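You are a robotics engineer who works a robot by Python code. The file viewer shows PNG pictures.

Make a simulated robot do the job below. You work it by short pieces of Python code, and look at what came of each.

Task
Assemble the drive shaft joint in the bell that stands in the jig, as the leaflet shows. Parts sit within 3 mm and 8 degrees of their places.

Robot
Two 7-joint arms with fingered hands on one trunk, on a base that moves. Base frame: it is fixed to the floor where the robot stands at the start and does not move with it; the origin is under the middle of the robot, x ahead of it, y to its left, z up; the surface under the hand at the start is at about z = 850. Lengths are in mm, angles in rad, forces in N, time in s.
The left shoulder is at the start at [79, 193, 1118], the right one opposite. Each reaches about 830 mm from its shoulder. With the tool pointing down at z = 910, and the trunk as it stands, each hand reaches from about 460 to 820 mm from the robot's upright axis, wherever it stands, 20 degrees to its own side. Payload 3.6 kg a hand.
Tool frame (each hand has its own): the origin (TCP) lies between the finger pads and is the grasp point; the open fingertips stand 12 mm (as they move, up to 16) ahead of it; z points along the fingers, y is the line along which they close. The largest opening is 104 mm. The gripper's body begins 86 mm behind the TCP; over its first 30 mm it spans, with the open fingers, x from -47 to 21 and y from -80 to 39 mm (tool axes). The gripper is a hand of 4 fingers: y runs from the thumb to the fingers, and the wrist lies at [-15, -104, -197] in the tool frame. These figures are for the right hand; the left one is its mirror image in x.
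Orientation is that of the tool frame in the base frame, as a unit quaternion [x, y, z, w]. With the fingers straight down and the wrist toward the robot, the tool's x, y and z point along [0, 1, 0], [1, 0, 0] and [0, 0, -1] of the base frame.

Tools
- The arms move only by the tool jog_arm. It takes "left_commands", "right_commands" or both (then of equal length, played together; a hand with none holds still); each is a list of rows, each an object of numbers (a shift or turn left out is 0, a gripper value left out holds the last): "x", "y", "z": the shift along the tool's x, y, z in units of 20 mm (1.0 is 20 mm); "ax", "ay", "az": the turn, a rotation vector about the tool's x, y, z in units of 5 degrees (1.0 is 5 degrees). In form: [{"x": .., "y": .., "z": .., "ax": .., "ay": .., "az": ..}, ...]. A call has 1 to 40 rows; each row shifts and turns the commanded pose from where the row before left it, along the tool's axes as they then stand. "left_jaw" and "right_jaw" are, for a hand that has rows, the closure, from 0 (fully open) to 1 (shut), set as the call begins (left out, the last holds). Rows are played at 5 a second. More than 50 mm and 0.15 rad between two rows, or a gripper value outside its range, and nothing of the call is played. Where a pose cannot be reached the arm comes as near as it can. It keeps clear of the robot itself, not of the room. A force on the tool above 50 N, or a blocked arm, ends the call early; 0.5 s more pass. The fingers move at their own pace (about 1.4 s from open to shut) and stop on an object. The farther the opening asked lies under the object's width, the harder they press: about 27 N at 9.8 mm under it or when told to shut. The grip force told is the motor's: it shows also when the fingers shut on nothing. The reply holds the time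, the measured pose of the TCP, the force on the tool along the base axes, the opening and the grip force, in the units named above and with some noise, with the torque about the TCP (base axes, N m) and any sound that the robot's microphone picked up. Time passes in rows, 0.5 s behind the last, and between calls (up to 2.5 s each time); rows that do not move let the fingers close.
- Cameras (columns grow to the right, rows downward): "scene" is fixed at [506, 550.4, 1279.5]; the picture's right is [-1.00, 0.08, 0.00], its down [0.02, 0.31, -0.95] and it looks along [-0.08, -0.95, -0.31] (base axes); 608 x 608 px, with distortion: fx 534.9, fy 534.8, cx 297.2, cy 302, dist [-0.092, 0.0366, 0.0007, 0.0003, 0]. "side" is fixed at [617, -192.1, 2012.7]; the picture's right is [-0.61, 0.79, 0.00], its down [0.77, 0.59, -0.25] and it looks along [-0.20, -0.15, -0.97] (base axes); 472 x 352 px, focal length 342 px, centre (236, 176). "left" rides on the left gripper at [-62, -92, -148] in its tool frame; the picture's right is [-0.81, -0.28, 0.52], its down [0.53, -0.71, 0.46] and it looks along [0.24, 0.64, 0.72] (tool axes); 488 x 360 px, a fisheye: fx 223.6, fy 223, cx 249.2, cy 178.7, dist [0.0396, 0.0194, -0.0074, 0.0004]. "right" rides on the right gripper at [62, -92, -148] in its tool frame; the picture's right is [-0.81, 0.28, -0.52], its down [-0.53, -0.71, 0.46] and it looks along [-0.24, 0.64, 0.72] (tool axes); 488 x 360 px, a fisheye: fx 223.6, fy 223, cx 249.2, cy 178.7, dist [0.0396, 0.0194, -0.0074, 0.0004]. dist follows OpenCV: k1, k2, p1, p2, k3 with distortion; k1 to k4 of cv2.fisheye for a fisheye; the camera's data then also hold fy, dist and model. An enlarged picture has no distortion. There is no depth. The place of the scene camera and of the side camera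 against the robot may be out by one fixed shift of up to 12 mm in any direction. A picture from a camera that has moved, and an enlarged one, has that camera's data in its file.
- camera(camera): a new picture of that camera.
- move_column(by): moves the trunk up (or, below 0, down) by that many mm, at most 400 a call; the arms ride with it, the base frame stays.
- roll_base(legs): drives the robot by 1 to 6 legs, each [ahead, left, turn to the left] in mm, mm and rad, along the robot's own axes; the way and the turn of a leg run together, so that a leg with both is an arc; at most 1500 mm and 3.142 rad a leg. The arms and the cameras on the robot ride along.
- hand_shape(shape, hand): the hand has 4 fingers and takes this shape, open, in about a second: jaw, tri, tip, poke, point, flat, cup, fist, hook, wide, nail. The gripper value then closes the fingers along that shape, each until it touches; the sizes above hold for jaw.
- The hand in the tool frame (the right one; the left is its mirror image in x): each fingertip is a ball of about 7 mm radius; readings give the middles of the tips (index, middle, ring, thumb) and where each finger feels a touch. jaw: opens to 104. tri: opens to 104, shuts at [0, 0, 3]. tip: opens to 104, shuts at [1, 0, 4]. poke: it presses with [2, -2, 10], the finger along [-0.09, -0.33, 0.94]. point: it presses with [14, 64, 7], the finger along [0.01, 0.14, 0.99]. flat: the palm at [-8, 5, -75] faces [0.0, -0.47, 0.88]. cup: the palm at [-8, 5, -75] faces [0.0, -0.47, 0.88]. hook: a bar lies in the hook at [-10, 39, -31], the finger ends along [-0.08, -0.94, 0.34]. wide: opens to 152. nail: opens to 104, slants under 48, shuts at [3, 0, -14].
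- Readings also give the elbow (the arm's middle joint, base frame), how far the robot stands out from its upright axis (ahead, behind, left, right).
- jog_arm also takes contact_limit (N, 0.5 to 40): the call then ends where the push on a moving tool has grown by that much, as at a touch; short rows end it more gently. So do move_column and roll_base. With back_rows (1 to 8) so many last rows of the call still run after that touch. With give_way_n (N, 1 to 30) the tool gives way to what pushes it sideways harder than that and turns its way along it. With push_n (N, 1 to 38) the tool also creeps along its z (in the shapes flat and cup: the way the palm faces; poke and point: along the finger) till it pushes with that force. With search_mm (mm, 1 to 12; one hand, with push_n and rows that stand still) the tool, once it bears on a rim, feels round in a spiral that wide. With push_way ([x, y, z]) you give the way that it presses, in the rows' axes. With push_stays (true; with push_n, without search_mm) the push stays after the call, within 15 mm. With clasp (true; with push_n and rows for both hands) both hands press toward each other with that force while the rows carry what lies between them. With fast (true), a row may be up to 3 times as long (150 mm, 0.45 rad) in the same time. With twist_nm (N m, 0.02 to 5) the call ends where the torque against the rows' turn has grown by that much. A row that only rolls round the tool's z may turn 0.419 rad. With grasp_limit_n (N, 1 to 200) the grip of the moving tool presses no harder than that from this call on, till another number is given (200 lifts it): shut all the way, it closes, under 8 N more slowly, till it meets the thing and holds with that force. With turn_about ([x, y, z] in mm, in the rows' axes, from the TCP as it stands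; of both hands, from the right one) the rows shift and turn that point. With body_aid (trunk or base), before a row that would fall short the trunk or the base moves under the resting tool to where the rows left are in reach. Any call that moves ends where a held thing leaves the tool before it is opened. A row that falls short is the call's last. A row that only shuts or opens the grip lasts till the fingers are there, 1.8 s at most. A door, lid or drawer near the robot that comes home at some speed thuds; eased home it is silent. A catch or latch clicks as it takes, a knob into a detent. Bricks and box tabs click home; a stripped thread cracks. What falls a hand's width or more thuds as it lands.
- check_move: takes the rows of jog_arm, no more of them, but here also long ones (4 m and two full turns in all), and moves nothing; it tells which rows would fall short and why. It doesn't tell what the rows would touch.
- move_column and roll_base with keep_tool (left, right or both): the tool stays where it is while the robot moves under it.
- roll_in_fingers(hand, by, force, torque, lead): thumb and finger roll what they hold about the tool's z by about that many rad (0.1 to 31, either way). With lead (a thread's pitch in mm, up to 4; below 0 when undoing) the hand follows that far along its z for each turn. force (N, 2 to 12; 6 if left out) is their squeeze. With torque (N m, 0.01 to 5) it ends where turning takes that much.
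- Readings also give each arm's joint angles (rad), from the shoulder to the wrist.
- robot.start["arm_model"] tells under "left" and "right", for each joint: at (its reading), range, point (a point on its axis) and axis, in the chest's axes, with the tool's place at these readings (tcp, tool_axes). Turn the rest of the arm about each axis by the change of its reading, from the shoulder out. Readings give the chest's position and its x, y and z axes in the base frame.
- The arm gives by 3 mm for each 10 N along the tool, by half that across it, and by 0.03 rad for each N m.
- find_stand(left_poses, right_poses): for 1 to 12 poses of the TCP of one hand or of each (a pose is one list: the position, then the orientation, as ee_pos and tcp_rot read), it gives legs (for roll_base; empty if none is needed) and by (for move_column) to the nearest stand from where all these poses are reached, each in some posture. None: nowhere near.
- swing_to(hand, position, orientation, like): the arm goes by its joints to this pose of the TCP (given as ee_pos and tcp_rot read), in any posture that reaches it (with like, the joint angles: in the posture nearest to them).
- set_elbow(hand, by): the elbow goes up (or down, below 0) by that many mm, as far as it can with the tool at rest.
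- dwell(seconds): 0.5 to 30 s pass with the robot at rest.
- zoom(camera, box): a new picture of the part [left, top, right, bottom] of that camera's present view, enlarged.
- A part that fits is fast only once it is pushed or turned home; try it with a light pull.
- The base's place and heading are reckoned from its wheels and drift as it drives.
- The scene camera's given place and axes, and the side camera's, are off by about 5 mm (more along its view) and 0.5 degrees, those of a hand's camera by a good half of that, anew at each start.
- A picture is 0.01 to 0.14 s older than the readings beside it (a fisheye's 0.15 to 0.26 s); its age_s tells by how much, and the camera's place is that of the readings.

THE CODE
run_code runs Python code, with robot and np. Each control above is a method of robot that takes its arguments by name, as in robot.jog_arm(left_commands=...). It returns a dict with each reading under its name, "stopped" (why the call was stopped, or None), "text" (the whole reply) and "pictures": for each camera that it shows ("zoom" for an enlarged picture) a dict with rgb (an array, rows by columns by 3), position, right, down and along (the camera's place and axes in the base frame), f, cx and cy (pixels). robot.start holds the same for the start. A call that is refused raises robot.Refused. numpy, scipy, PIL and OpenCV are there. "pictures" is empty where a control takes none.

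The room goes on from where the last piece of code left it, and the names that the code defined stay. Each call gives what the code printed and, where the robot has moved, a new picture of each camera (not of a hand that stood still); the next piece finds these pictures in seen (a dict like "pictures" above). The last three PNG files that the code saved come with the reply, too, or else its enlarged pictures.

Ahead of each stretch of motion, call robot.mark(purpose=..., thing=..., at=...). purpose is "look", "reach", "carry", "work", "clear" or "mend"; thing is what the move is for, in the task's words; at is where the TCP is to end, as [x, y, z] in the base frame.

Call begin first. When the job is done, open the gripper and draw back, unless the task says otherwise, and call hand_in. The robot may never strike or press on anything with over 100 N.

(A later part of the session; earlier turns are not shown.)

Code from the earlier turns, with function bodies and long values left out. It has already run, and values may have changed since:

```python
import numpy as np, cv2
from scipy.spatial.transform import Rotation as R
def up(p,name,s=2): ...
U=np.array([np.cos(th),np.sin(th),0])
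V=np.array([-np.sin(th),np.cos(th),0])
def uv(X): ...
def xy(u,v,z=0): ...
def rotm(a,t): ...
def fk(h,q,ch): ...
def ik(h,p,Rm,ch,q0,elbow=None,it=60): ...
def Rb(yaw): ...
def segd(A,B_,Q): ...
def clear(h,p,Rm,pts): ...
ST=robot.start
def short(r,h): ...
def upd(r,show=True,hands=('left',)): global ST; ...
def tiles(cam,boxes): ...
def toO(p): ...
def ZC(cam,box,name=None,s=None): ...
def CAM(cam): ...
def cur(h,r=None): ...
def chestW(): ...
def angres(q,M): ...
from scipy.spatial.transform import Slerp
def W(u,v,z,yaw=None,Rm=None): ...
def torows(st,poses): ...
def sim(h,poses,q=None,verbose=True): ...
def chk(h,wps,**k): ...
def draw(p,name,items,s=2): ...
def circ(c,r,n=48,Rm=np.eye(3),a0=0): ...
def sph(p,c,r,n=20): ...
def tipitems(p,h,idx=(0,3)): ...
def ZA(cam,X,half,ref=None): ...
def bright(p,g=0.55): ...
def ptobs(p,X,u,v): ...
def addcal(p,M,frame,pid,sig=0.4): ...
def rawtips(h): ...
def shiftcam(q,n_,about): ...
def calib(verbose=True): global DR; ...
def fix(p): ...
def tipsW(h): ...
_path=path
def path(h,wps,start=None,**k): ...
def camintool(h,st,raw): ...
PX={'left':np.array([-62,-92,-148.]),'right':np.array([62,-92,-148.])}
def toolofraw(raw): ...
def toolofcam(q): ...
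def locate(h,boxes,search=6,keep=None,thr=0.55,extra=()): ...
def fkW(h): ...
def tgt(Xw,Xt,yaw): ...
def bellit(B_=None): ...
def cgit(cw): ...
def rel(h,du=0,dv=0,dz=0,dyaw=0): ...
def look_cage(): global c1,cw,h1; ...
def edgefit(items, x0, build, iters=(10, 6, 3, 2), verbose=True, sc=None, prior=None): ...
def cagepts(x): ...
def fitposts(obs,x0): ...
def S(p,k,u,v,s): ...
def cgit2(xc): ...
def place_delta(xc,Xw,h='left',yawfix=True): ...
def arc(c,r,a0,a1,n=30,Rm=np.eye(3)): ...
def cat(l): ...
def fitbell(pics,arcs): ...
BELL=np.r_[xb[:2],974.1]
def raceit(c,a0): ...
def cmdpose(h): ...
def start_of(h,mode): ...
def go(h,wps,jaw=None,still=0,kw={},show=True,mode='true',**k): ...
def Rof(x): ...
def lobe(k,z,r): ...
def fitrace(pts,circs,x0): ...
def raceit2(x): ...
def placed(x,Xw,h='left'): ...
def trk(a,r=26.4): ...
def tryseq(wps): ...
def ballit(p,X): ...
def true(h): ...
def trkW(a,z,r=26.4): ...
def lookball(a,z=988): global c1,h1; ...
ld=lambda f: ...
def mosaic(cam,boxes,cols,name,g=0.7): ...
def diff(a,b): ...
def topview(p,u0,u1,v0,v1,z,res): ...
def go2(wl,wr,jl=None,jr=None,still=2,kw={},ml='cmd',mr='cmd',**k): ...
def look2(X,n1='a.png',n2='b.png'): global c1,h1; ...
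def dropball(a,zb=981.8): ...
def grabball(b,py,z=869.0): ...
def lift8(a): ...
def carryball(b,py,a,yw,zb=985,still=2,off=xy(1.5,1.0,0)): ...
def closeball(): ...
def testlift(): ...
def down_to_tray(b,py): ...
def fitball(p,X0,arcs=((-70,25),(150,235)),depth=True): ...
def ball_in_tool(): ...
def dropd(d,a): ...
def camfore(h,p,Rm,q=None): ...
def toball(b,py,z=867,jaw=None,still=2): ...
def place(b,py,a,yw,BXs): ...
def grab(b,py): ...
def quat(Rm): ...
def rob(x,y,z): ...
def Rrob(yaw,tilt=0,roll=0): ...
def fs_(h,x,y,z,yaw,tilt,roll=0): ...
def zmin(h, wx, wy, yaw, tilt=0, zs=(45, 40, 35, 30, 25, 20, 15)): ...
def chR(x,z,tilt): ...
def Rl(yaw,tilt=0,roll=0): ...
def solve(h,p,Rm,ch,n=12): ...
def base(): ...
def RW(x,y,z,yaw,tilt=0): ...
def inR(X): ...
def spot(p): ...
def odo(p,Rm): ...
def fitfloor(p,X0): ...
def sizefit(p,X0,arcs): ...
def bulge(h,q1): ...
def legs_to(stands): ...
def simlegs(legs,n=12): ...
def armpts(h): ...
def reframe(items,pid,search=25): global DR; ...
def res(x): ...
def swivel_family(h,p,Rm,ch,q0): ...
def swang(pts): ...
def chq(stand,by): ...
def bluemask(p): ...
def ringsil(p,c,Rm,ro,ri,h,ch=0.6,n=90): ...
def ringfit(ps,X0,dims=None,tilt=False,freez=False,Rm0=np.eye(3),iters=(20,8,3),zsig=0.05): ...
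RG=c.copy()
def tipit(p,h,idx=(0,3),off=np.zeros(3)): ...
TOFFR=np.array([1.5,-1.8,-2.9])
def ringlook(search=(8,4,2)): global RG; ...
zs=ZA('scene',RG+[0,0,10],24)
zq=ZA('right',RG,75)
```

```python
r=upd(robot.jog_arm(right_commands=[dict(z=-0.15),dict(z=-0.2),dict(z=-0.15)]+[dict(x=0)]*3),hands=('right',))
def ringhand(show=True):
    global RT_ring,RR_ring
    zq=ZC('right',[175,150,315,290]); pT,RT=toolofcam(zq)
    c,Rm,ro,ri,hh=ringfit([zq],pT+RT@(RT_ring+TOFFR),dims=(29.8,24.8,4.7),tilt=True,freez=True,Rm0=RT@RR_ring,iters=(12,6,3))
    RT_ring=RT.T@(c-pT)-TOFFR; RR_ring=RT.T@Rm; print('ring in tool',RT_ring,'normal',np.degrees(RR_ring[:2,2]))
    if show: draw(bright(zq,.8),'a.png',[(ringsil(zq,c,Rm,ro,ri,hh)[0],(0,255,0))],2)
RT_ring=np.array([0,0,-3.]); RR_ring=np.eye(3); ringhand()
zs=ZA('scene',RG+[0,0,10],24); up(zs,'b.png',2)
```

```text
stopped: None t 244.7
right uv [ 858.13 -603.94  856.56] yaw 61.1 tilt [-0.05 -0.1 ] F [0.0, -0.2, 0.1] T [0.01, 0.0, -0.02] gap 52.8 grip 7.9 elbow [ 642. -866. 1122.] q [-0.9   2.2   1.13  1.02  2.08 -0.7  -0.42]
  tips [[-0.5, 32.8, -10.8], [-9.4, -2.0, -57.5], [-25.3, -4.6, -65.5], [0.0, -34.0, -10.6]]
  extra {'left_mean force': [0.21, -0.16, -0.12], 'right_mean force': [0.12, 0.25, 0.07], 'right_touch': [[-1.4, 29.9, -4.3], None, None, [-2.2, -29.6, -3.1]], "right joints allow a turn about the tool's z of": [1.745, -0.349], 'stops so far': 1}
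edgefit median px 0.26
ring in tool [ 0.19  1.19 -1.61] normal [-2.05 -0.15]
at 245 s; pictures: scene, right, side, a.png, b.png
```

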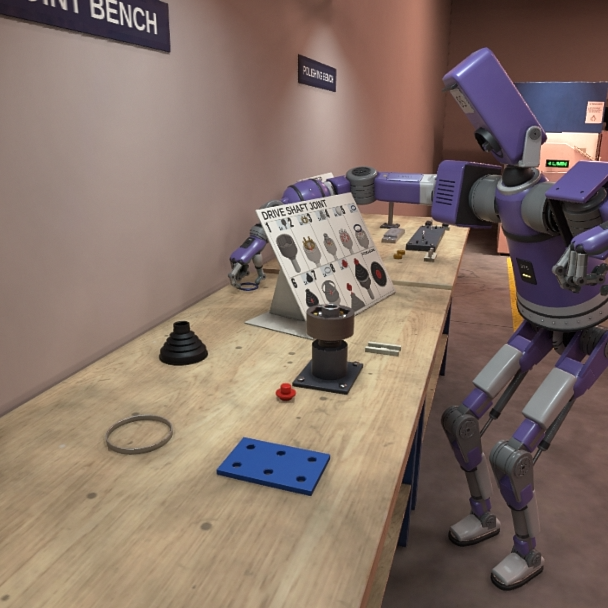

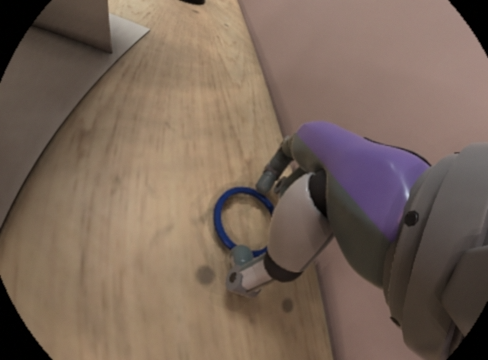

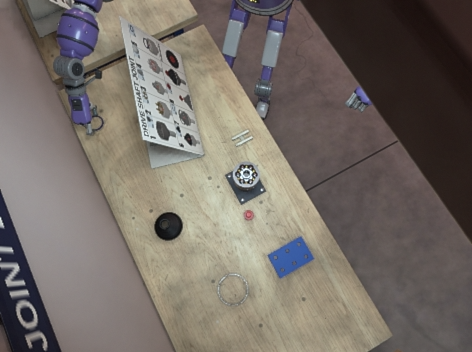

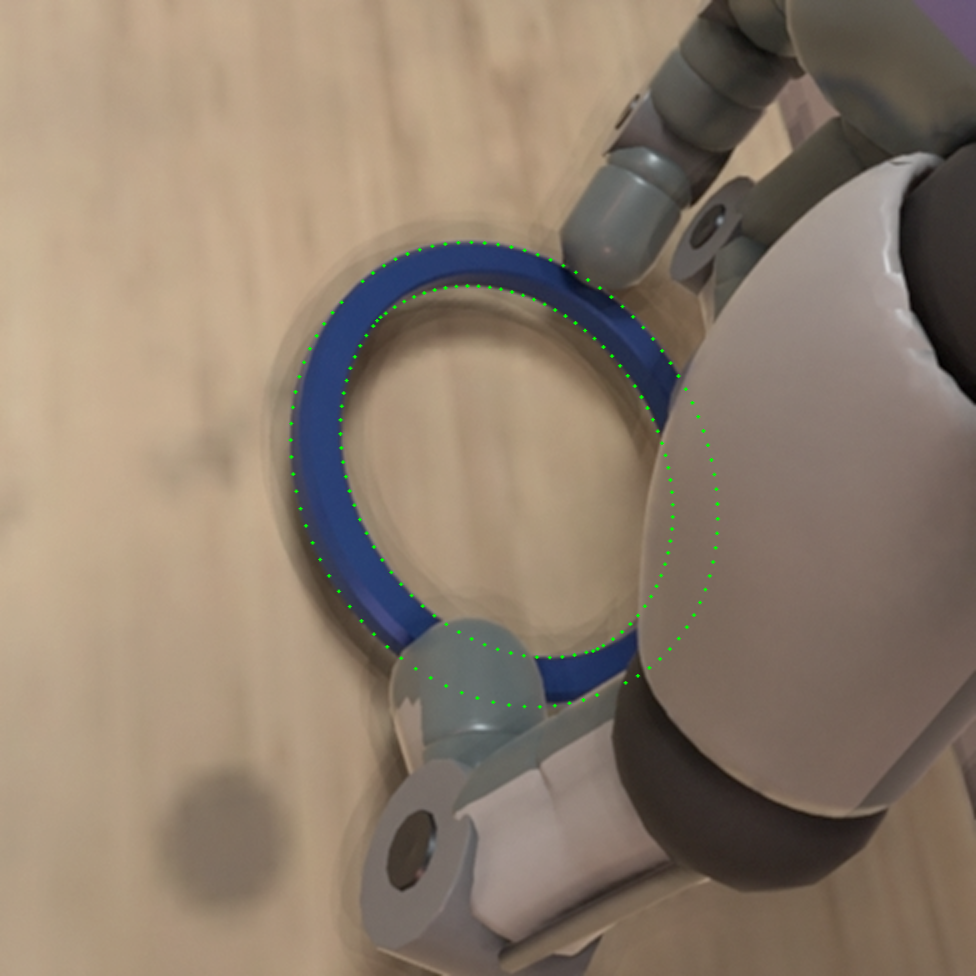

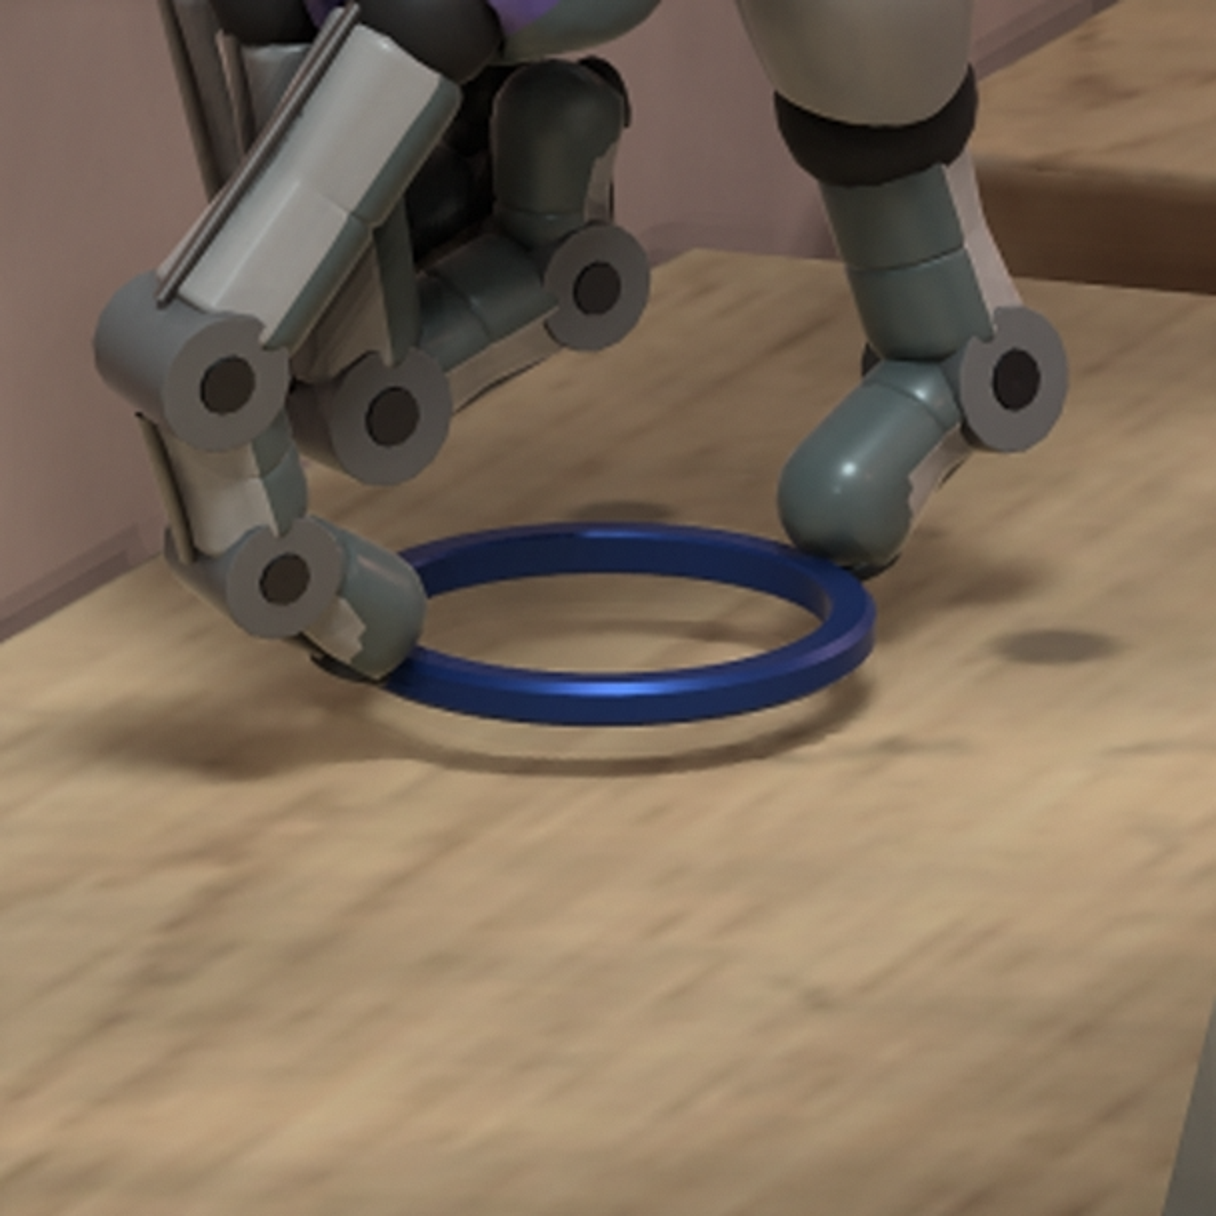

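```python
z0=ZC('right',[175,150,315,290]); s0=ZA('scene',RG+[0,0,10],24)
r=upd(robot.dwell(seconds=2.0),hands=('right',)); ringhand()
s1=ZA('scene',RG+[0,0,10],24); z1=ZC('right',[175,150,315,290])
d=np.abs(s1['rgb'].astype(int)-s0['rgb']).astype(np.uint8)*4; d2=np.abs(z1['rgb'].astype(int)-z0['rgb']).astype(np.uint8)*4
def bc(p):
    m=bluemask(p)&((p['rgb'][...,2].astype(int)-p['rgb'][...,0])>25); i,j=np.nonzero(m); return round(j.mean(),2),round(i.mean(),2),m.sum()
print(bc(s0),bc(s1),bc(z0),bc(z1))
zz=ZC('scene',[228,275,248,295]); up(bright(zz,.8),'b.png',1)
```

```text
stopped: None t 246.7
right uv [ 858.   -603.89  856.46] yaw 61.1 tilt [-0.05 -0.1 ] F [-0.8, 0.3, 0.7] T [-0.02, 0.03, -0.01] gap 52.8 grip 8.0 elbow [ 642. -866. 1122.] q [-0.9   2.2   1.13  1.02  2.08 -0.7  -0.42]
  tips [[-0.5, 32.8, -10.8], [-9.4, -2.0, -57.5], [-25.3, -4.6, -65.5], [0.0, -34.0, -10.6]]
  extra {'left_mean force': [0.12, -0.11, -0.19], 'right_mean force': [0.0, 0.1, -0.3], 'right_touch': [[-2.2, 30.6, -4.1], None, None, [-1.9, -30.4, -3.1]], 'stops so far': 1}
edgefit median px 0.27
ring in tool [-0.19  1.84 -0.57] normal [-2.16  0.26]
(np.float64(322.27), np.float64(313.33), np.uint64(10144)) (np.float64(322.23), np.float64(314.0), np.uint64(10135)) (np.float64(217.72), np.float64(216.47), np.uint64(7451)) (np.float64(218.6), np.float64(216.25), np.uint64(7594))
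at 247 s; pictures: scene, side, a.png, b.png
```

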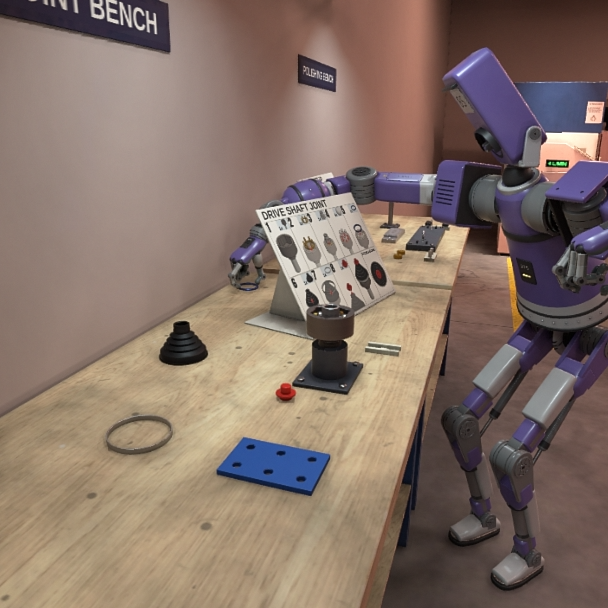

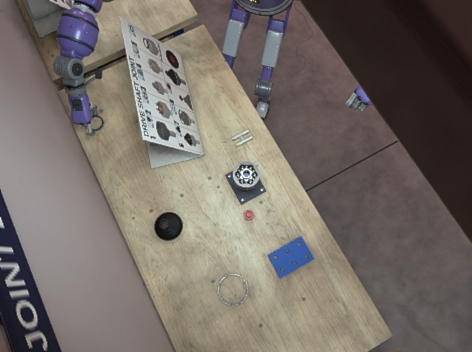

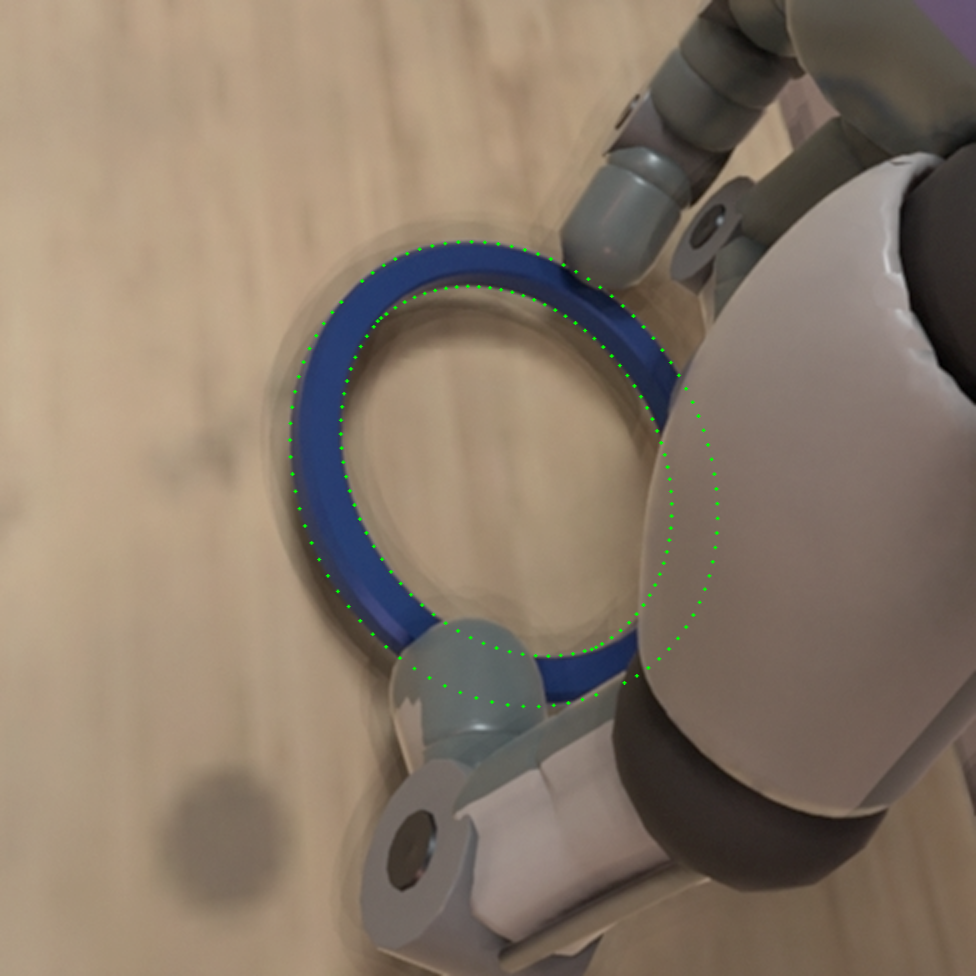

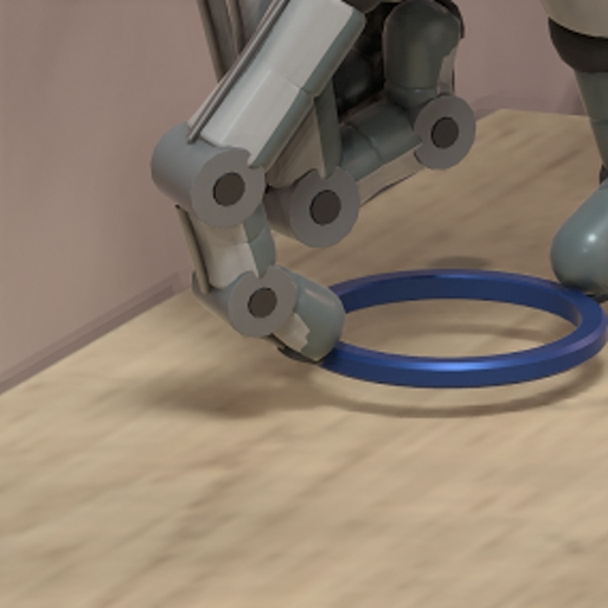

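```python
p_,R_=start_of('right','cmd')
ups=[(p_+[0,0,z],R_) for z in (6,18,36)]
wp=[W(852,-608,990,63),W(795,-625,1140,70),W(650,-560,1178,85),RW(480,-20,1165,55)]
st,po=_path('right',wp,start=ups[-1],vmax=38,wmax=5); po=ups+po; out=sim('right',po); print([o[1] for o in out]); print(uv(po[-1][0]))
rows=torows((p_,R_),po); print(len(rows),short(robot.check_move(right_commands=rows),'right'))
q=np.array(ST['right_joint angles'])
for p,Rm in po: q,e,pts=ik('right',p,Rm,chestW(),q)
print(camfore('right',*po[-1],q),inR(pts[3]),inR(po[-1][0]+po[-1][1]@PX['right']))
lg=legs_to([(140,-430,0)]); tr=simlegs(lg,8); print(lg)
for b,Rb_ in tr: print(uv(b)[:2].round(),uv(b+Rb_@np.array([480,-20,1165]))[:2].round(),uv(b+Rb_@inR(pts[3])).round())
ch=chq((140,-430,0),0)
for yw in (60,70,80):
    fam=swivel_family('right',BELL*[1,1,0]+[0,0,972],Rb(yw),ch,[1.2,1.3,0.5,1.6,1.6,-1.3,0.3])
    print(yw,[(round(swang(pts)),round(clear('right',BELL,Rb(yw),pts)),round(segd(pts[3],pts[5],(BELL+Rb(yw)@PX['right'])[None])),uv(pts[3]).round().tolist()) for q,pts in fam[::4]],fam[0][0].round(2))
```

```text
sim err 0.0 min leaflet clearance 40 lowest elbow 1123.0 end elbow [ 542. -828. 1298.] [-0.23  2.53  1.34  1.69  2.16 -1.09  0.1 ]
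[47, 47, 48, 51, 57, 66, 78, 93, 109, 123, 133, 109, 77, 50, 40, 49, 72, 101, 132, 146, 145, 144]
[ 464.91 -448.9  1163.46]
22 ok
(92, np.float64(0.0)) [ 272.6  -347.16 1299.29] [ 376.44  -59.8  1313.  ]
[[162.33309312603575, 307.04652888011526, -0.7655325067379166]]
[  95. -725.] [ 484. -443.] [ 524. -828. 1298.]
[  89. -682.] [ 503. -438.] [ 507. -825. 1298.]
[  87. -638.] [ 523. -435.] [ 489. -821. 1298.]
[  90. -595.] [ 543. -434.] [ 472. -815. 1298.]
[  96. -552.] [ 562. -436.] [ 456. -808. 1298.]
[ 107. -510.] [ 582. -438.] [ 441. -799. 1298.]
[ 122. -469.] [ 601. -443.] [ 426. -789. 1298.]
[ 140. -430.] [ 620. -450.] [ 413. -777. 1298.]
60 [(-16, 57, 91, [511.0, -515.0, 1089.0]), (-46, 55, 91, [471.0, -477.0, 998.0]), (-46, 55, 91, [471.0, -477.0, 998.0]), (-46, 55, 91, [471.0, -477.0, 998.0]), (2, 83, 91, [514.0, -526.0, 1149.0]), (37, 180, 91, [473.0, -517.0, 1263.0]), (60, 180, 91, [418.0, -492.0, 1317.0])] [ 2.01 -0.26 -1.32  1.67  1.01 -1.42  0.82]
70 [(-18, 52, 91, [513.0, -522.0, 1082.0]), (-50, 54, 91, [467.0, -478.0, 991.0]), (-50, 54, 91, [467.0, -478.0, 991.0]), (-50, 54, 91, [467.0, -478.0, 991.0]), (-1, 75, 91, [517.0, -534.0, 1142.0]), (34, 166, 91, [481.0, -526.0, 1254.0]), (61, 174, 91, [418.0, -494.0, 1318.0])] [ 1.99 -0.24 -1.29  1.65  1.09 -1.36  0.61]
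80 [(-20, 48, 91, [513.0, -525.0, 1076.0]), (-53, 53, 90, [467.0, -479.0, 990.0]), (-53, 53, 90, [467.0, -479.0, 990.0]), (-53, 53, 90, [467.0, -479.0, 990.0]), (-3, 69, 91, [519.0, -537.0, 1133.0]), (31, 150, 91, [489.0, -532.0, 1242.0]), (55, 170, 91, [439.0, -505.0, 1302.0])] [ 1.97 -0.23 -1.26  1.6   1.19 -1.31  0.38]
at 247 s; pictures: scene, side
```

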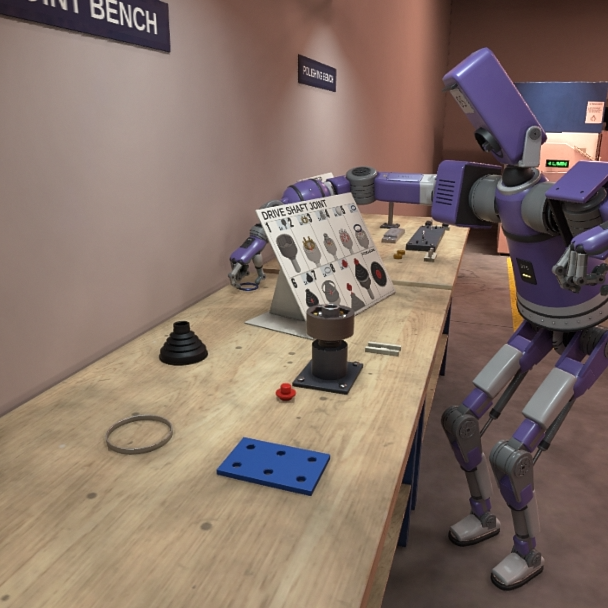

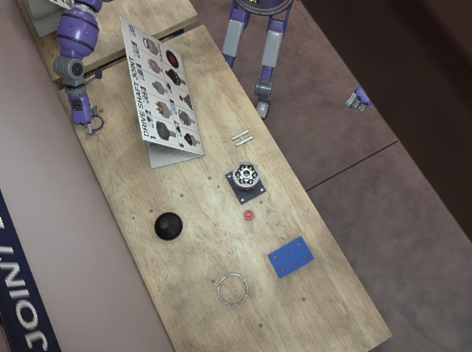

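```python
robot.mark(purpose='carry',thing='blue ring',at=[float(c) for c in toO(BELL*[1,1,0]+[0,0,972])])
r=upd(robot.jog_arm(right_commands=rows),hands=('right',))
ringhand()
if r['stopped'] is None and r['right_grasp_force']>5 and np.abs(np.degrees(RR_ring[:2,2])).max()<20:
    r=upd(robot.roll_base(legs=legs_to([(138,-430,0)])),hands=('right','left'))
    b,Rb_=base(); print(uv(b),np.degrees(np.arctan2(Rb_[:,0]@V,Rb_[:,0]@U))); ringhand()
```

```text
stopped: None t 251.5
right uv [ 463.86 -449.56 1163.46] yaw 98.7 tilt [0.13 0.1 ] F [-0.2, 0.1, 0.2] T [0.02, -0.03, 0.0] gap 52.8 grip 8.0 elbow [ 578. -810. 1303.] q [-0.22  2.53  1.32  1.7   2.17 -1.08  0.11]
  tips [[0.4, 31.8, -11.6], [-9.4, -2.0, -57.5], [-25.3, -4.6, -65.5], [0.0, -34.0, -10.6]]
  extra {'right_touch': [[-2.1, 29.7, -3.9], None, None, [-2.6, -30.6, -2.2]], "right joints allow a turn about the tool's z of": [0.524, -0.349], 'stops so far': 1}
edgefit median px 0.39
ring in tool [-0.96  3.52  2.27] normal [-7.87  1.99]
stopped: None t 254.7
right uv [ 618.06 -447.01 1162.76] yaw 56.0 tilt [0.16 0.04] F [0.8, -0.4, -0.6] T [-0.04, -0.01, -0.01] gap 52.8 grip 8.3 elbow [ 454. -762. 1302.] q [-0.22  2.53  1.32  1.7   2.17 -1.08  0.11]
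  tips [[0.4, 31.8, -11.6], [-9.4, -2.0, -57.5], [-25.3, -4.6, -65.5], [0.0, -34.0, -10.6]]
left uv [ 523.31   19.98 1032.86] yaw -39.3 tilt [-0.03 -0.36] F [0.7, 0.6, -0.1] T [-0.01, 0.0, 0.0] gap 26.7 grip 0.1 elbow [ 206.   75. 1163.] q [ 1.5   1.81 -0.71  1.73  2.17 -1.3  -0.71]
  tips [[-1.5, 21.6, -14.1], [9.5, -4.7, -46.2], [25.5, -6.5, -55.1], [-2.0, -21.4, -14.9]]
  extra {'right_touch': [[-1.9, 30.3, -3.9], None, None, [-3.5, -29.0, -2.3]], 'stops so far': 1}
[ 135.36 -438.01   -1.54] 1.233721758419632
edgefit median px 0.27
ring in tool [-0.83  3.03  1.42] normal [-9.56  1.32]
at 255 s; pictures: scene, right, left, side, a.png
```

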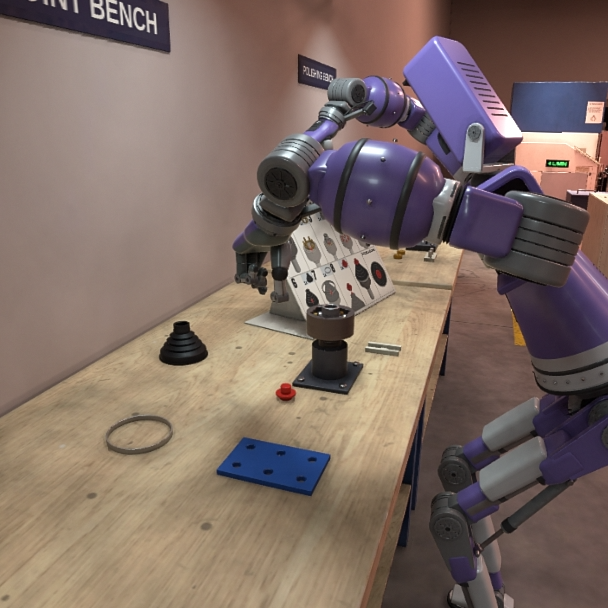

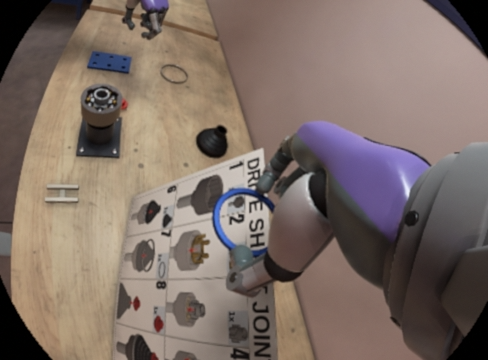

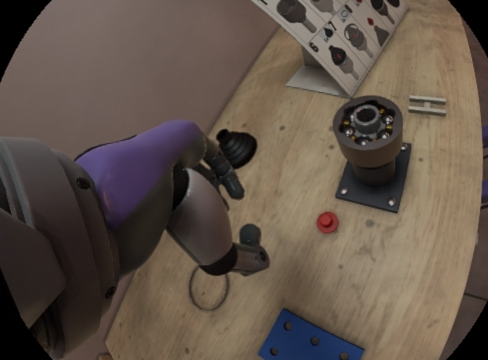

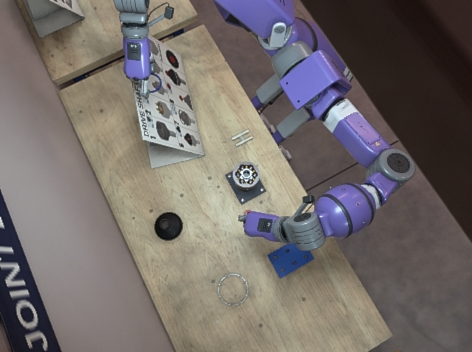

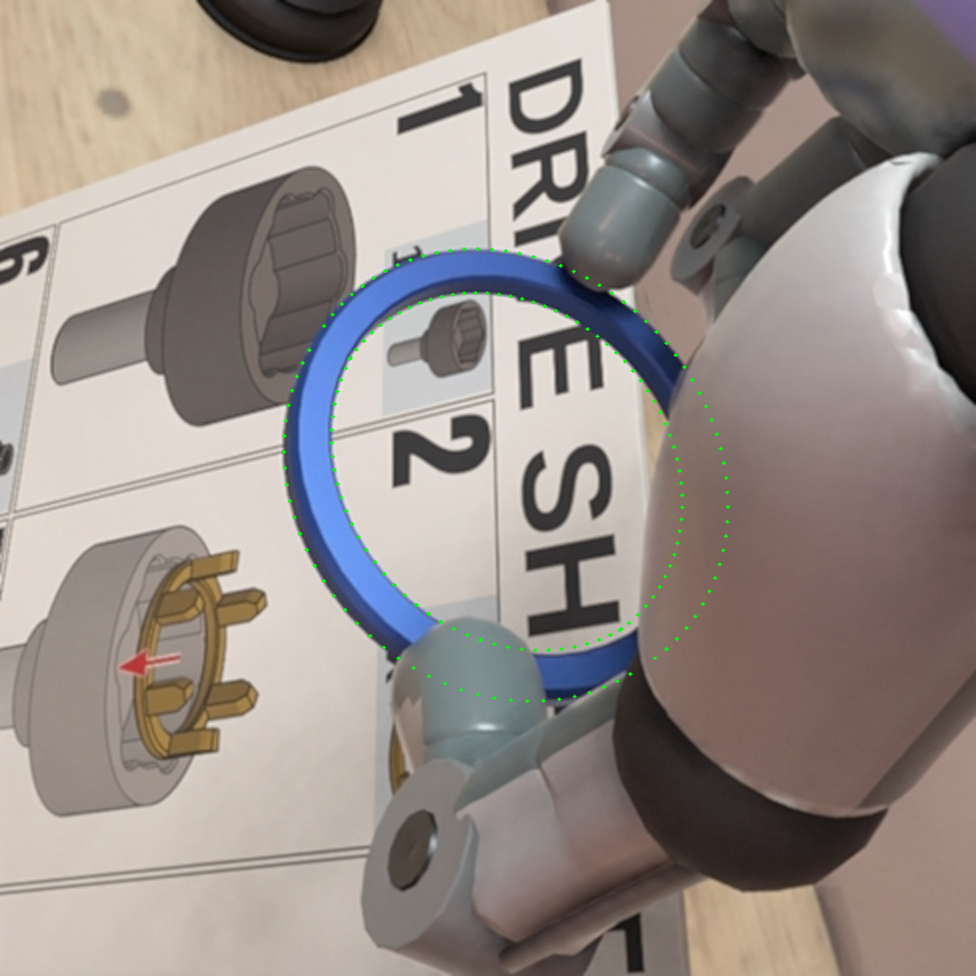

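```python
data=reframe([('left',b) for b in [[250,90,340,220],[340,200,460,320],[400,60,488,200]]]+[('right',[30,60,200,230]),('right',[130,60,250,170])],'p13',search=25)
b,Rb_=base(); print(uv(b),np.degrees(np.arctan2(Rb_[:,0]@V,Rb_[:,0]@U)))
RT_ring=np.array([0.3,0.3,-2.0])
yw=66; Rg=Rb(yw)@rotm(np.array([0,1.,0]),np.radians(7)); print('ring normal world',np.degrees((Rg@RR_ring[:,2])[:2]))
gz=lambda z:BELL*[1,1,0]+[0,0,z]-Rg@RT_ring
p_,R_=start_of('right','cmd')
wp=[W(545,-290,1110,61),(gz(1035)+xy(3,-12),Rg),(gz(998),Rg)]
st,po=_path('right',wp,start=(p_,R_),vmax=36,wmax=4); out=sim('right',po); print([o[1] for o in out])
rows=torows((p_,R_),po)+[dict(x=0)]*2; c=short(robot.check_move(right_commands=rows),'right'); print(len(rows),c)
```

```text
[185, 65, 57, 458, 398]
[-37.81   7.03] -1.7566514609868542 med 0.31308714944105986
[174, 74, 59, 510, 386]
[-37.81   6.95] -1.7493426454340633 med 0.3056404343561212
[ 136.91 -433.48   -1.54] -0.287400876023086
ring normal world [ 2.73 -1.04]
sim err 424.0 min leaflet clearance 43 lowest elbow 1192.0 end elbow [ 480. -773. 1192.] [-0.72  2.57  1.65  2.04  1.34 -0.89  1.13]
[43, 56, 70, 83, 98, 116, 137, 148, 141, 130, 113, 96, 86]
15 row 2, 3, 4, 5, 6, 7, 8, 9, 10, 11 (row 2: joint 2 at its end (1 is at the shoulder); short by 24.0 mm and 0.017 rad; another posture of the arm reaches the last pose; with body_aid the robot looks for a place from which the rows are in reach)
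at 255 s; pictures: scene, side, 1261_zoom.png, 1262_zoom.png, 1263_zoom.png
```

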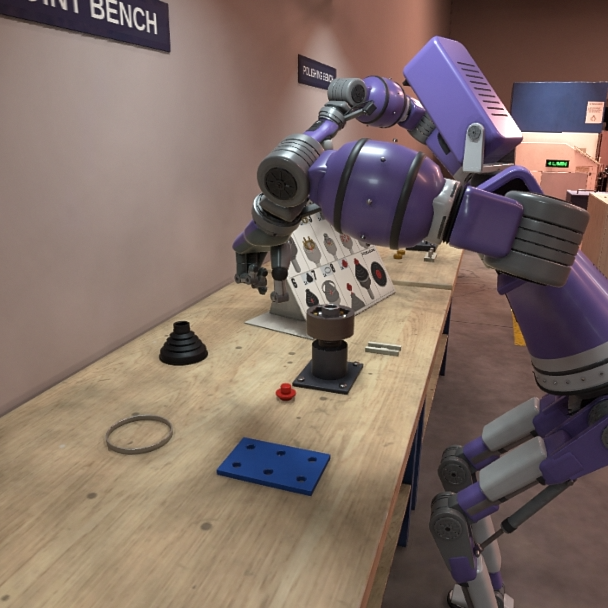

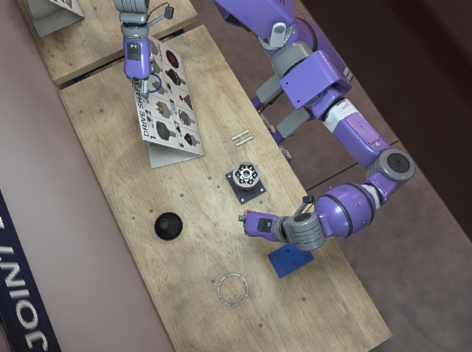

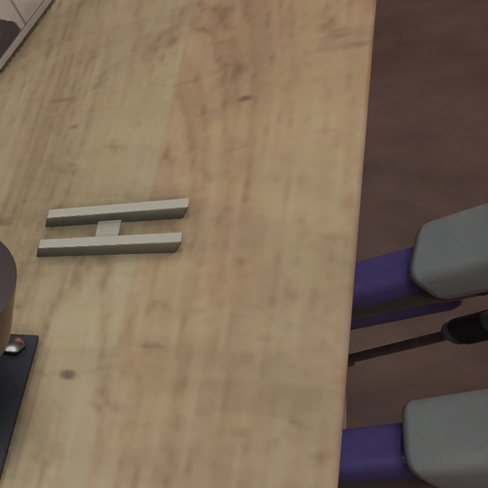

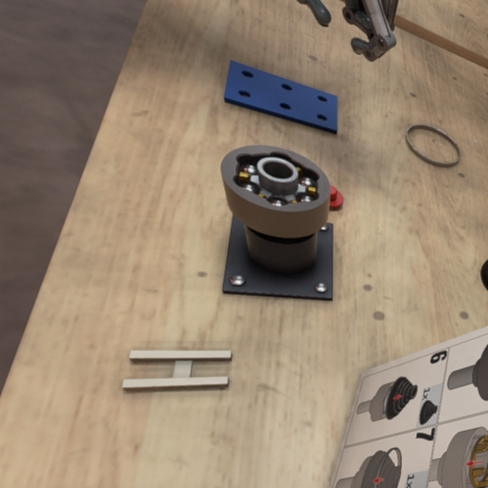

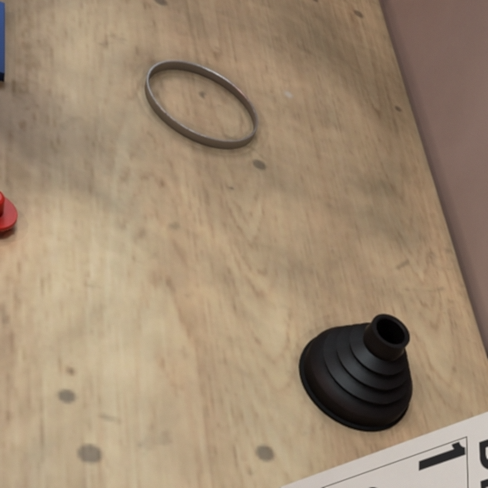

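```python
def follow(h,q,ch,p0,R0,targets,n=8):
    out=[]
    for p,Rm in targets:
        sl=Slerp([0,1],R.from_matrix(np.array([R0,Rm]))); em=0
        for f in np.linspace(0,1,n+1)[1:]:
            q,e,pts=ik(h,p0+(p-p0)*f,sl(f).as_matrix(),ch,q); em=max(em,e)
        p0,R0=p,Rm; out.append((round(em),q.copy(),pts,round(segd(pts[3],pts[5],(p+Rm@PX[h])[None])),round(clear(h,p,Rm,pts))))
    return out
qR=np.array(ST['right_joint angles']); qL=np.array(ST['left_joint angles'])
for stand in [(137,-300,0),(137,-220,0),(137,-330,15),(120,-260,10),(120,-180,0),(150,-380,25),(110,-120,0)]:
    ch=chq(stand,0); H_=stand[2]; p0,R0=fk('right',qR,ch)[:2]; line=[]
    for yw in (45,65):
        o=follow('right',qR,ch,p0,R0,[(BELL*[1,1,0]+[0,0,1040],Rb(yw+H_)),(BELL*[1,1,0]+[0,0,970],Rb(yw+H_))])
        line.append((yw,max(a[0] for a in o),o[-1][1][[1,3]].round(2).tolist(),o[-1][3],o[-1][4]))
    p0,R0=fk('left',qL,ch)[:2]
    o=follow('left',qL,ch,p0,R0,[W(787,-141,912,-25),W(760,-141,1000,-30),W(487,-147,1055,-60),W(487,-147,1020,-60),W(693,142,857,-15),W(487,-147,1045,-60),W(487,-147,970,-60),W(533,-43,867,-50),W(487,-147,1060,-60)])
    print(stand,line); print('     L',[(a[0],round(float(a[1][3]),2),a[3]) for a in o])
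```

```text
(137, -300, 0) [(45, 248, [2.57, 2.29], 216, 95), (65, 213, [2.57, 2.23], 182, 96)]
     L [(0, 1.47, 92), (0, 1.55, 92), (0, 2.38, 92), (0, 2.44, 92), (0, 1.48, 91), (0, 2.4, 91), (0, 2.5, 92), (0, 2.27, 92), (0, 2.37, 91)]
(137, -220, 0) [(45, 86, [2.57, 2.4], 135, 117), (65, 56, [2.57, 2.32], 113, 104)]
     L [(0, 1.46, 92), (0, 1.54, 92), (0, 2.4, 92), (0, 2.46, 92), (0, 1.7, 92), (0, 2.42, 92), (2, 2.51, 94), (2, 2.38, 92), (0, 2.39, 92)]
(137, -330, 15) [(45, 110, [2.57, 2.27], 144, 40), (65, 104, [2.57, 2.19], 131, 99)]
     L [(0, 1.13, 92), (0, 1.23, 90), (0, 2.2, 88), (0, 2.25, 88), (0, 1.16, 86), (0, 2.21, 88), (0, 2.3, 88), (0, 2.05, 84), (0, 2.19, 88)]
(120, -260, 10) [(45, 30, [2.57, 2.34], 106, 81), (65, 0, [2.57, 2.25], 92, 118)]
     L [(0, 1.15, 92), (0, 1.25, 92), (0, 2.23, 91), (0, 2.29, 91), (0, 1.39, 91), (0, 2.25, 91), (0, 2.34, 91), (0, 2.16, 90), (0, 2.22, 91)]
(120, -180, 0) [(45, 1, [2.57, 2.4], 93, 138), (65, 0, [2.57, 2.33], 92, 175)]
     L [(0, 1.32, 92), (0, 1.41, 92), (0, 2.33, 92), (0, 2.38, 92), (0, 1.71, 92), (0, 2.34, 92), (0, 2.44, 92), (0, 2.35, 92), (0, 2.32, 92)]
(150, -380, 25) [(45, 73, [2.57, 2.24], 125, 9), (65, 53, [2.57, 2.15], 109, -6)]
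     L [(0, 0.89, 90), (0, 1.02, 87), (0, 2.06, 82), (0, 2.11, 82), (0, 0.72, 80), (0, 2.07, 81), (0, 2.15, 80), (0, 1.86, 74), (0, 2.05, 81)]
(110, -120, 0) [(45, 0, [2.46, 2.46], 92, 186), (65, 0, [2.35, 2.37], 92, 175)]
     L [(0, 1.16, 92), (0, 1.27, 92), (0, 2.22, 92), (0, 2.28, 92), (0, 1.76, 92), (0, 2.24, 92), (0, 2.33, 92), (0, 2.32, 92), (0, 2.22, 92)]
at 255 s; pictures: none, as the robot has not moved
```

```python
r=upd(robot.roll_base(legs=legs_to([(105,-135,0)])),hands=('right','left'))
ringhand()
data=reframe([('left',b) for b in [[250,60,370,170],[330,150,460,300]]]+[('right',[40,80,200,240]),('right',[60,230,220,360])],'p14',search=20)
b,Rb_=base(); print(uv(b),np.degrees(np.arctan2(Rb_[:,0]@V,Rb_[:,0]@U)))
RT_ring=np.array([0.3,0.3,-2.0])
yw=66; Rg=Rb(yw)@rotm(np.array([0,1.,0]),np.radians(7)); print('ring normal world',np.degrees((Rg@RR_ring[:,2])[:2]))
p_,R_=start_of('right','cmd')
wp=[(gz(1050)+xy(12,0),Rg),(gz(998),Rg)]
st,po=_path('right',wp,start=(p_,R_),vmax=32,wmax=4); out=sim('right',po)
rows=torows((p_,R_),po)+[dict(x=0)]*2; c=short(robot.check_move(right_commands=torows((p_,R_),po+[(gz(972),Rg)])),'right'); print(len(rows),c)
```

```text
stopped: None t 258.0
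right uv [ 588.23 -156.01 1163.66] yaw 54.9 tilt [0.16 0.04] F [-0.2, -0.7, -0.5] T [0.0, 0.0, -0.01] gap 52.8 grip 8.0 elbow [ 421. -467. 1303.] q [-0.22  2.53  1.32  1.7   2.17 -1.08  0.11]
  tips [[0.4, 31.8, -11.6], [-9.4, -2.0, -57.5], [-25.3, -4.6, -65.5], [0.0, -34.0, -10.6]]
left uv [ 502.78  312.82 1034.96] yaw -40.3 tilt [-0.06 -0.25] F [0.0, -0.1, 0.2] T [0.02, 0.0, -0.01] gap 26.7 grip 0.0 elbow [ 165.  377. 1162.] q [ 1.51  1.81 -0.71  1.73  2.17 -1.3  -0.72]
  tips [[-1.5, 21.6, -14.1], [9.5, -4.7, -46.2], [25.5, -6.5, -55.1], [-2.0, -21.4, -14.9]]
  extra {'right_touch': [[-1.9, 29.9, -3.9], None, None, [-3.7, -30.0, -2.6]], 'stops so far': 1}
edgefit median px 0.25
ring in tool [-0.77  2.98  1.34] normal [-9.73  1.16]
[212, 4, 290, 175]
[-37.77   6.79] -1.9683354526648387 med 0.31266338934297266
[211, 13, 315, 177]
[-37.74   6.8 ] -1.9647472152526897 med 0.32827098729643467
[ 109.13 -139.29   -1.54] -0.10173498925013734
ring normal world [ 2.73 -1.28]
sim err 0.0 min leaflet clearance 173 lowest elbow 1243.0 end elbow [ 389. -528. 1243.] [-0.39  2.37  1.16  2.25  1.92 -0.69  0.24]
10 ok
at 258 s; pictures: scene, right, left, side, a.png
```

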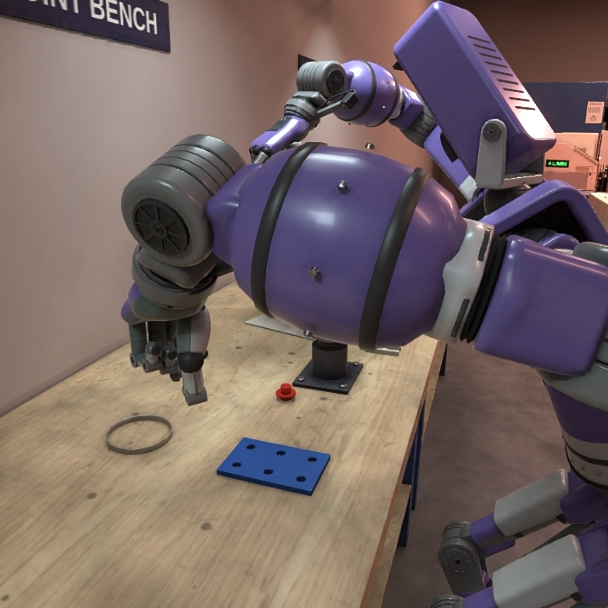

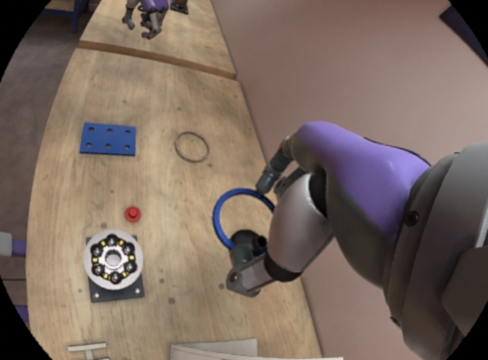

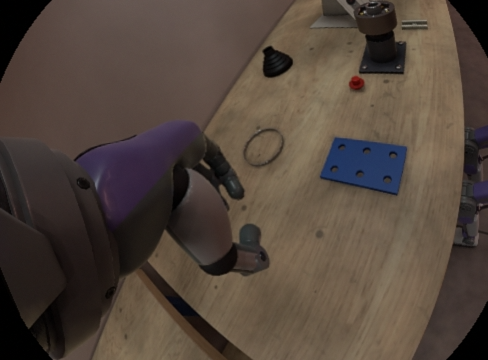

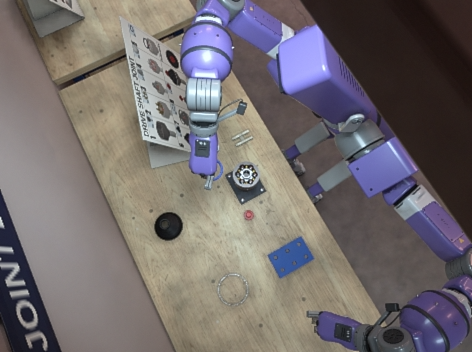

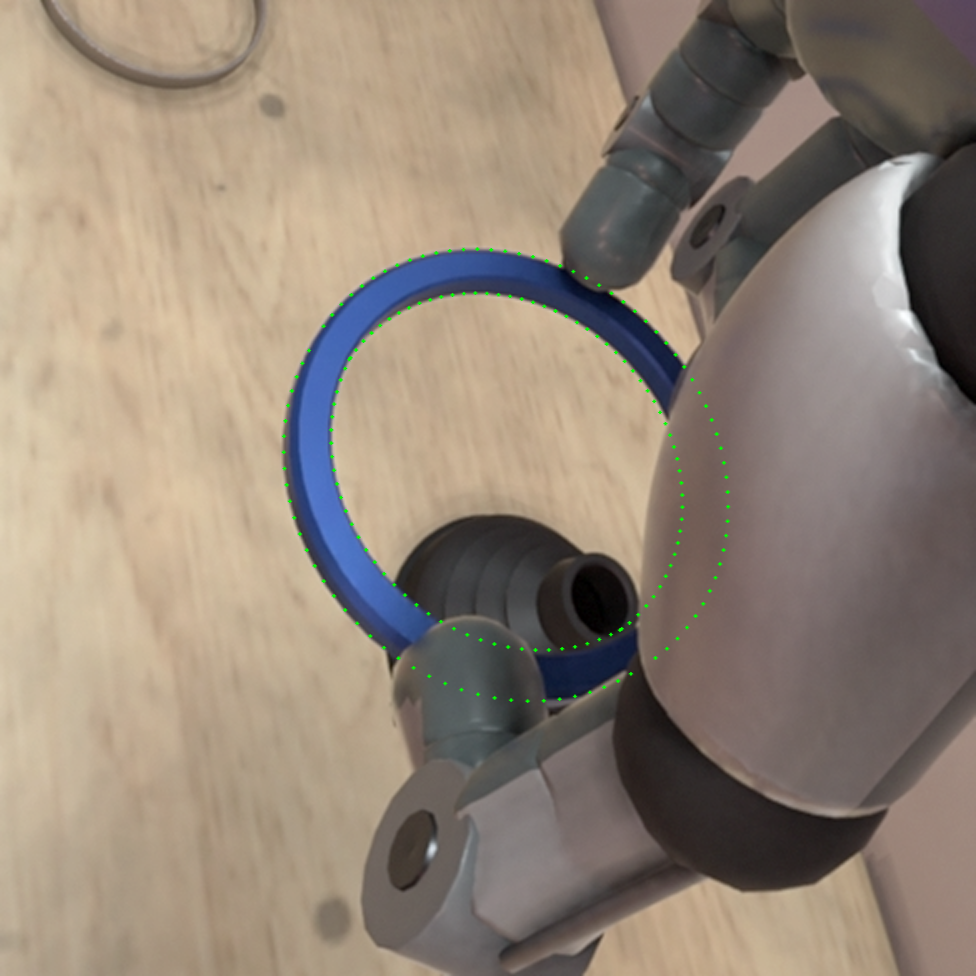

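```python
zb=ZA('right',BELL,45); up(bright(zb,.9),'c.png',2)
r=upd(robot.jog_arm(right_commands=rows),hands=('right',))
BXRB=[[60,60,200,180],[70,180,190,300],[190,60,290,150],[130,280,300,360]]
BXL2=[[250,60,370,170],[330,150,460,300],[290,0,460,110]]
def bothlook(z):
    locate('right',BXRB); locate('left',BXL2)
    zq=fix(ZC('right',[160,140,320,300])); zl=fix(ZA('left',BELL+[0,0,12],30)); pT,RT=true('right')
    c,Rm,ro,ri,hh=ringfit([zq,zl],pT+RT@(RT_ring+TOFFR),dims=(29.8,24.8,4.7),tilt=True,freez=True,Rm0=RT@RR_ring,iters=z)
    print('ring - bell',uv(c-BELL),'normal',np.degrees(uv(Rm[:,2])[:2]),'in tool',RT.T@(c-pT)-TOFFR)
    draw(bright(zq,.8),'a.png',[(ringsil(zq,c,Rm,ro,ri,hh)[0],(0,255,0)),(circ(BELL,42,72),(255,255,0))],2)
    draw(bright(zl,.7),'b.png',[(ringsil(zl,c,Rm,ro,ri,hh)[0],(0,255,0)),(circ(BELL,42,72),(255,255,0))],2)
    return c,Rm
c,Rm=bothlook((14,7,3))
```

```text
stopped: None t 260.0
right uv [ 485.29 -146.82  995.36] yaw 65.9 tilt [-4.66  5.44] F [-0.3, 0.1, -0.3] T [0.01, 0.01, 0.0] gap 52.8 grip 7.6 elbow [ 428. -509. 1241.] q [-0.39  2.37  1.16  2.25  1.93 -0.69  0.24]
  tips [[0.4, 31.8, -11.6], [-9.4, -2.0, -57.5], [-25.3, -4.6, -65.5], [0.0, -34.0, -10.6]]
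  extra {'left_mean force': [-0.01, 0.11, 0.25], 'right_mean force': [0.12, 0.1, -0.18], 'right_touch': [[-1.8, 30.1, -3.7], None, None, [-2.8, -30.6, -2.0]], "right joints allow a turn about the tool's z of": [0.873, -1.047], 'stops so far': 1}
locate [82, 40, 192, 49] shift uv [ 0.38 -1.17  0.41] rot [-0.01  0.02  0.05] rms [0.25, 0.14, 0.33, 0.22] true tcp [ 486.22 -149.03  995.36] fk [ 486.35 -147.78  995.2 ]
locate [327, 11, 696] shift uv [-0.78 -1.07  1.29] rot [ 0.12 -0.02 -0.06] rms [0.35, 1.42, 0.47] true tcp [ 504.66  312.16 1035.56] fk [ 506.63  311.11 1033.15]
edgefit median px 0.42
ring - bell [-1.9  -2.13 24.78] normal [ 4.31 -1.53] in tool [-0.3   1.61 -0.49]
at 260 s; pictures: scene, right, side, c.png, a.png, b.png
```

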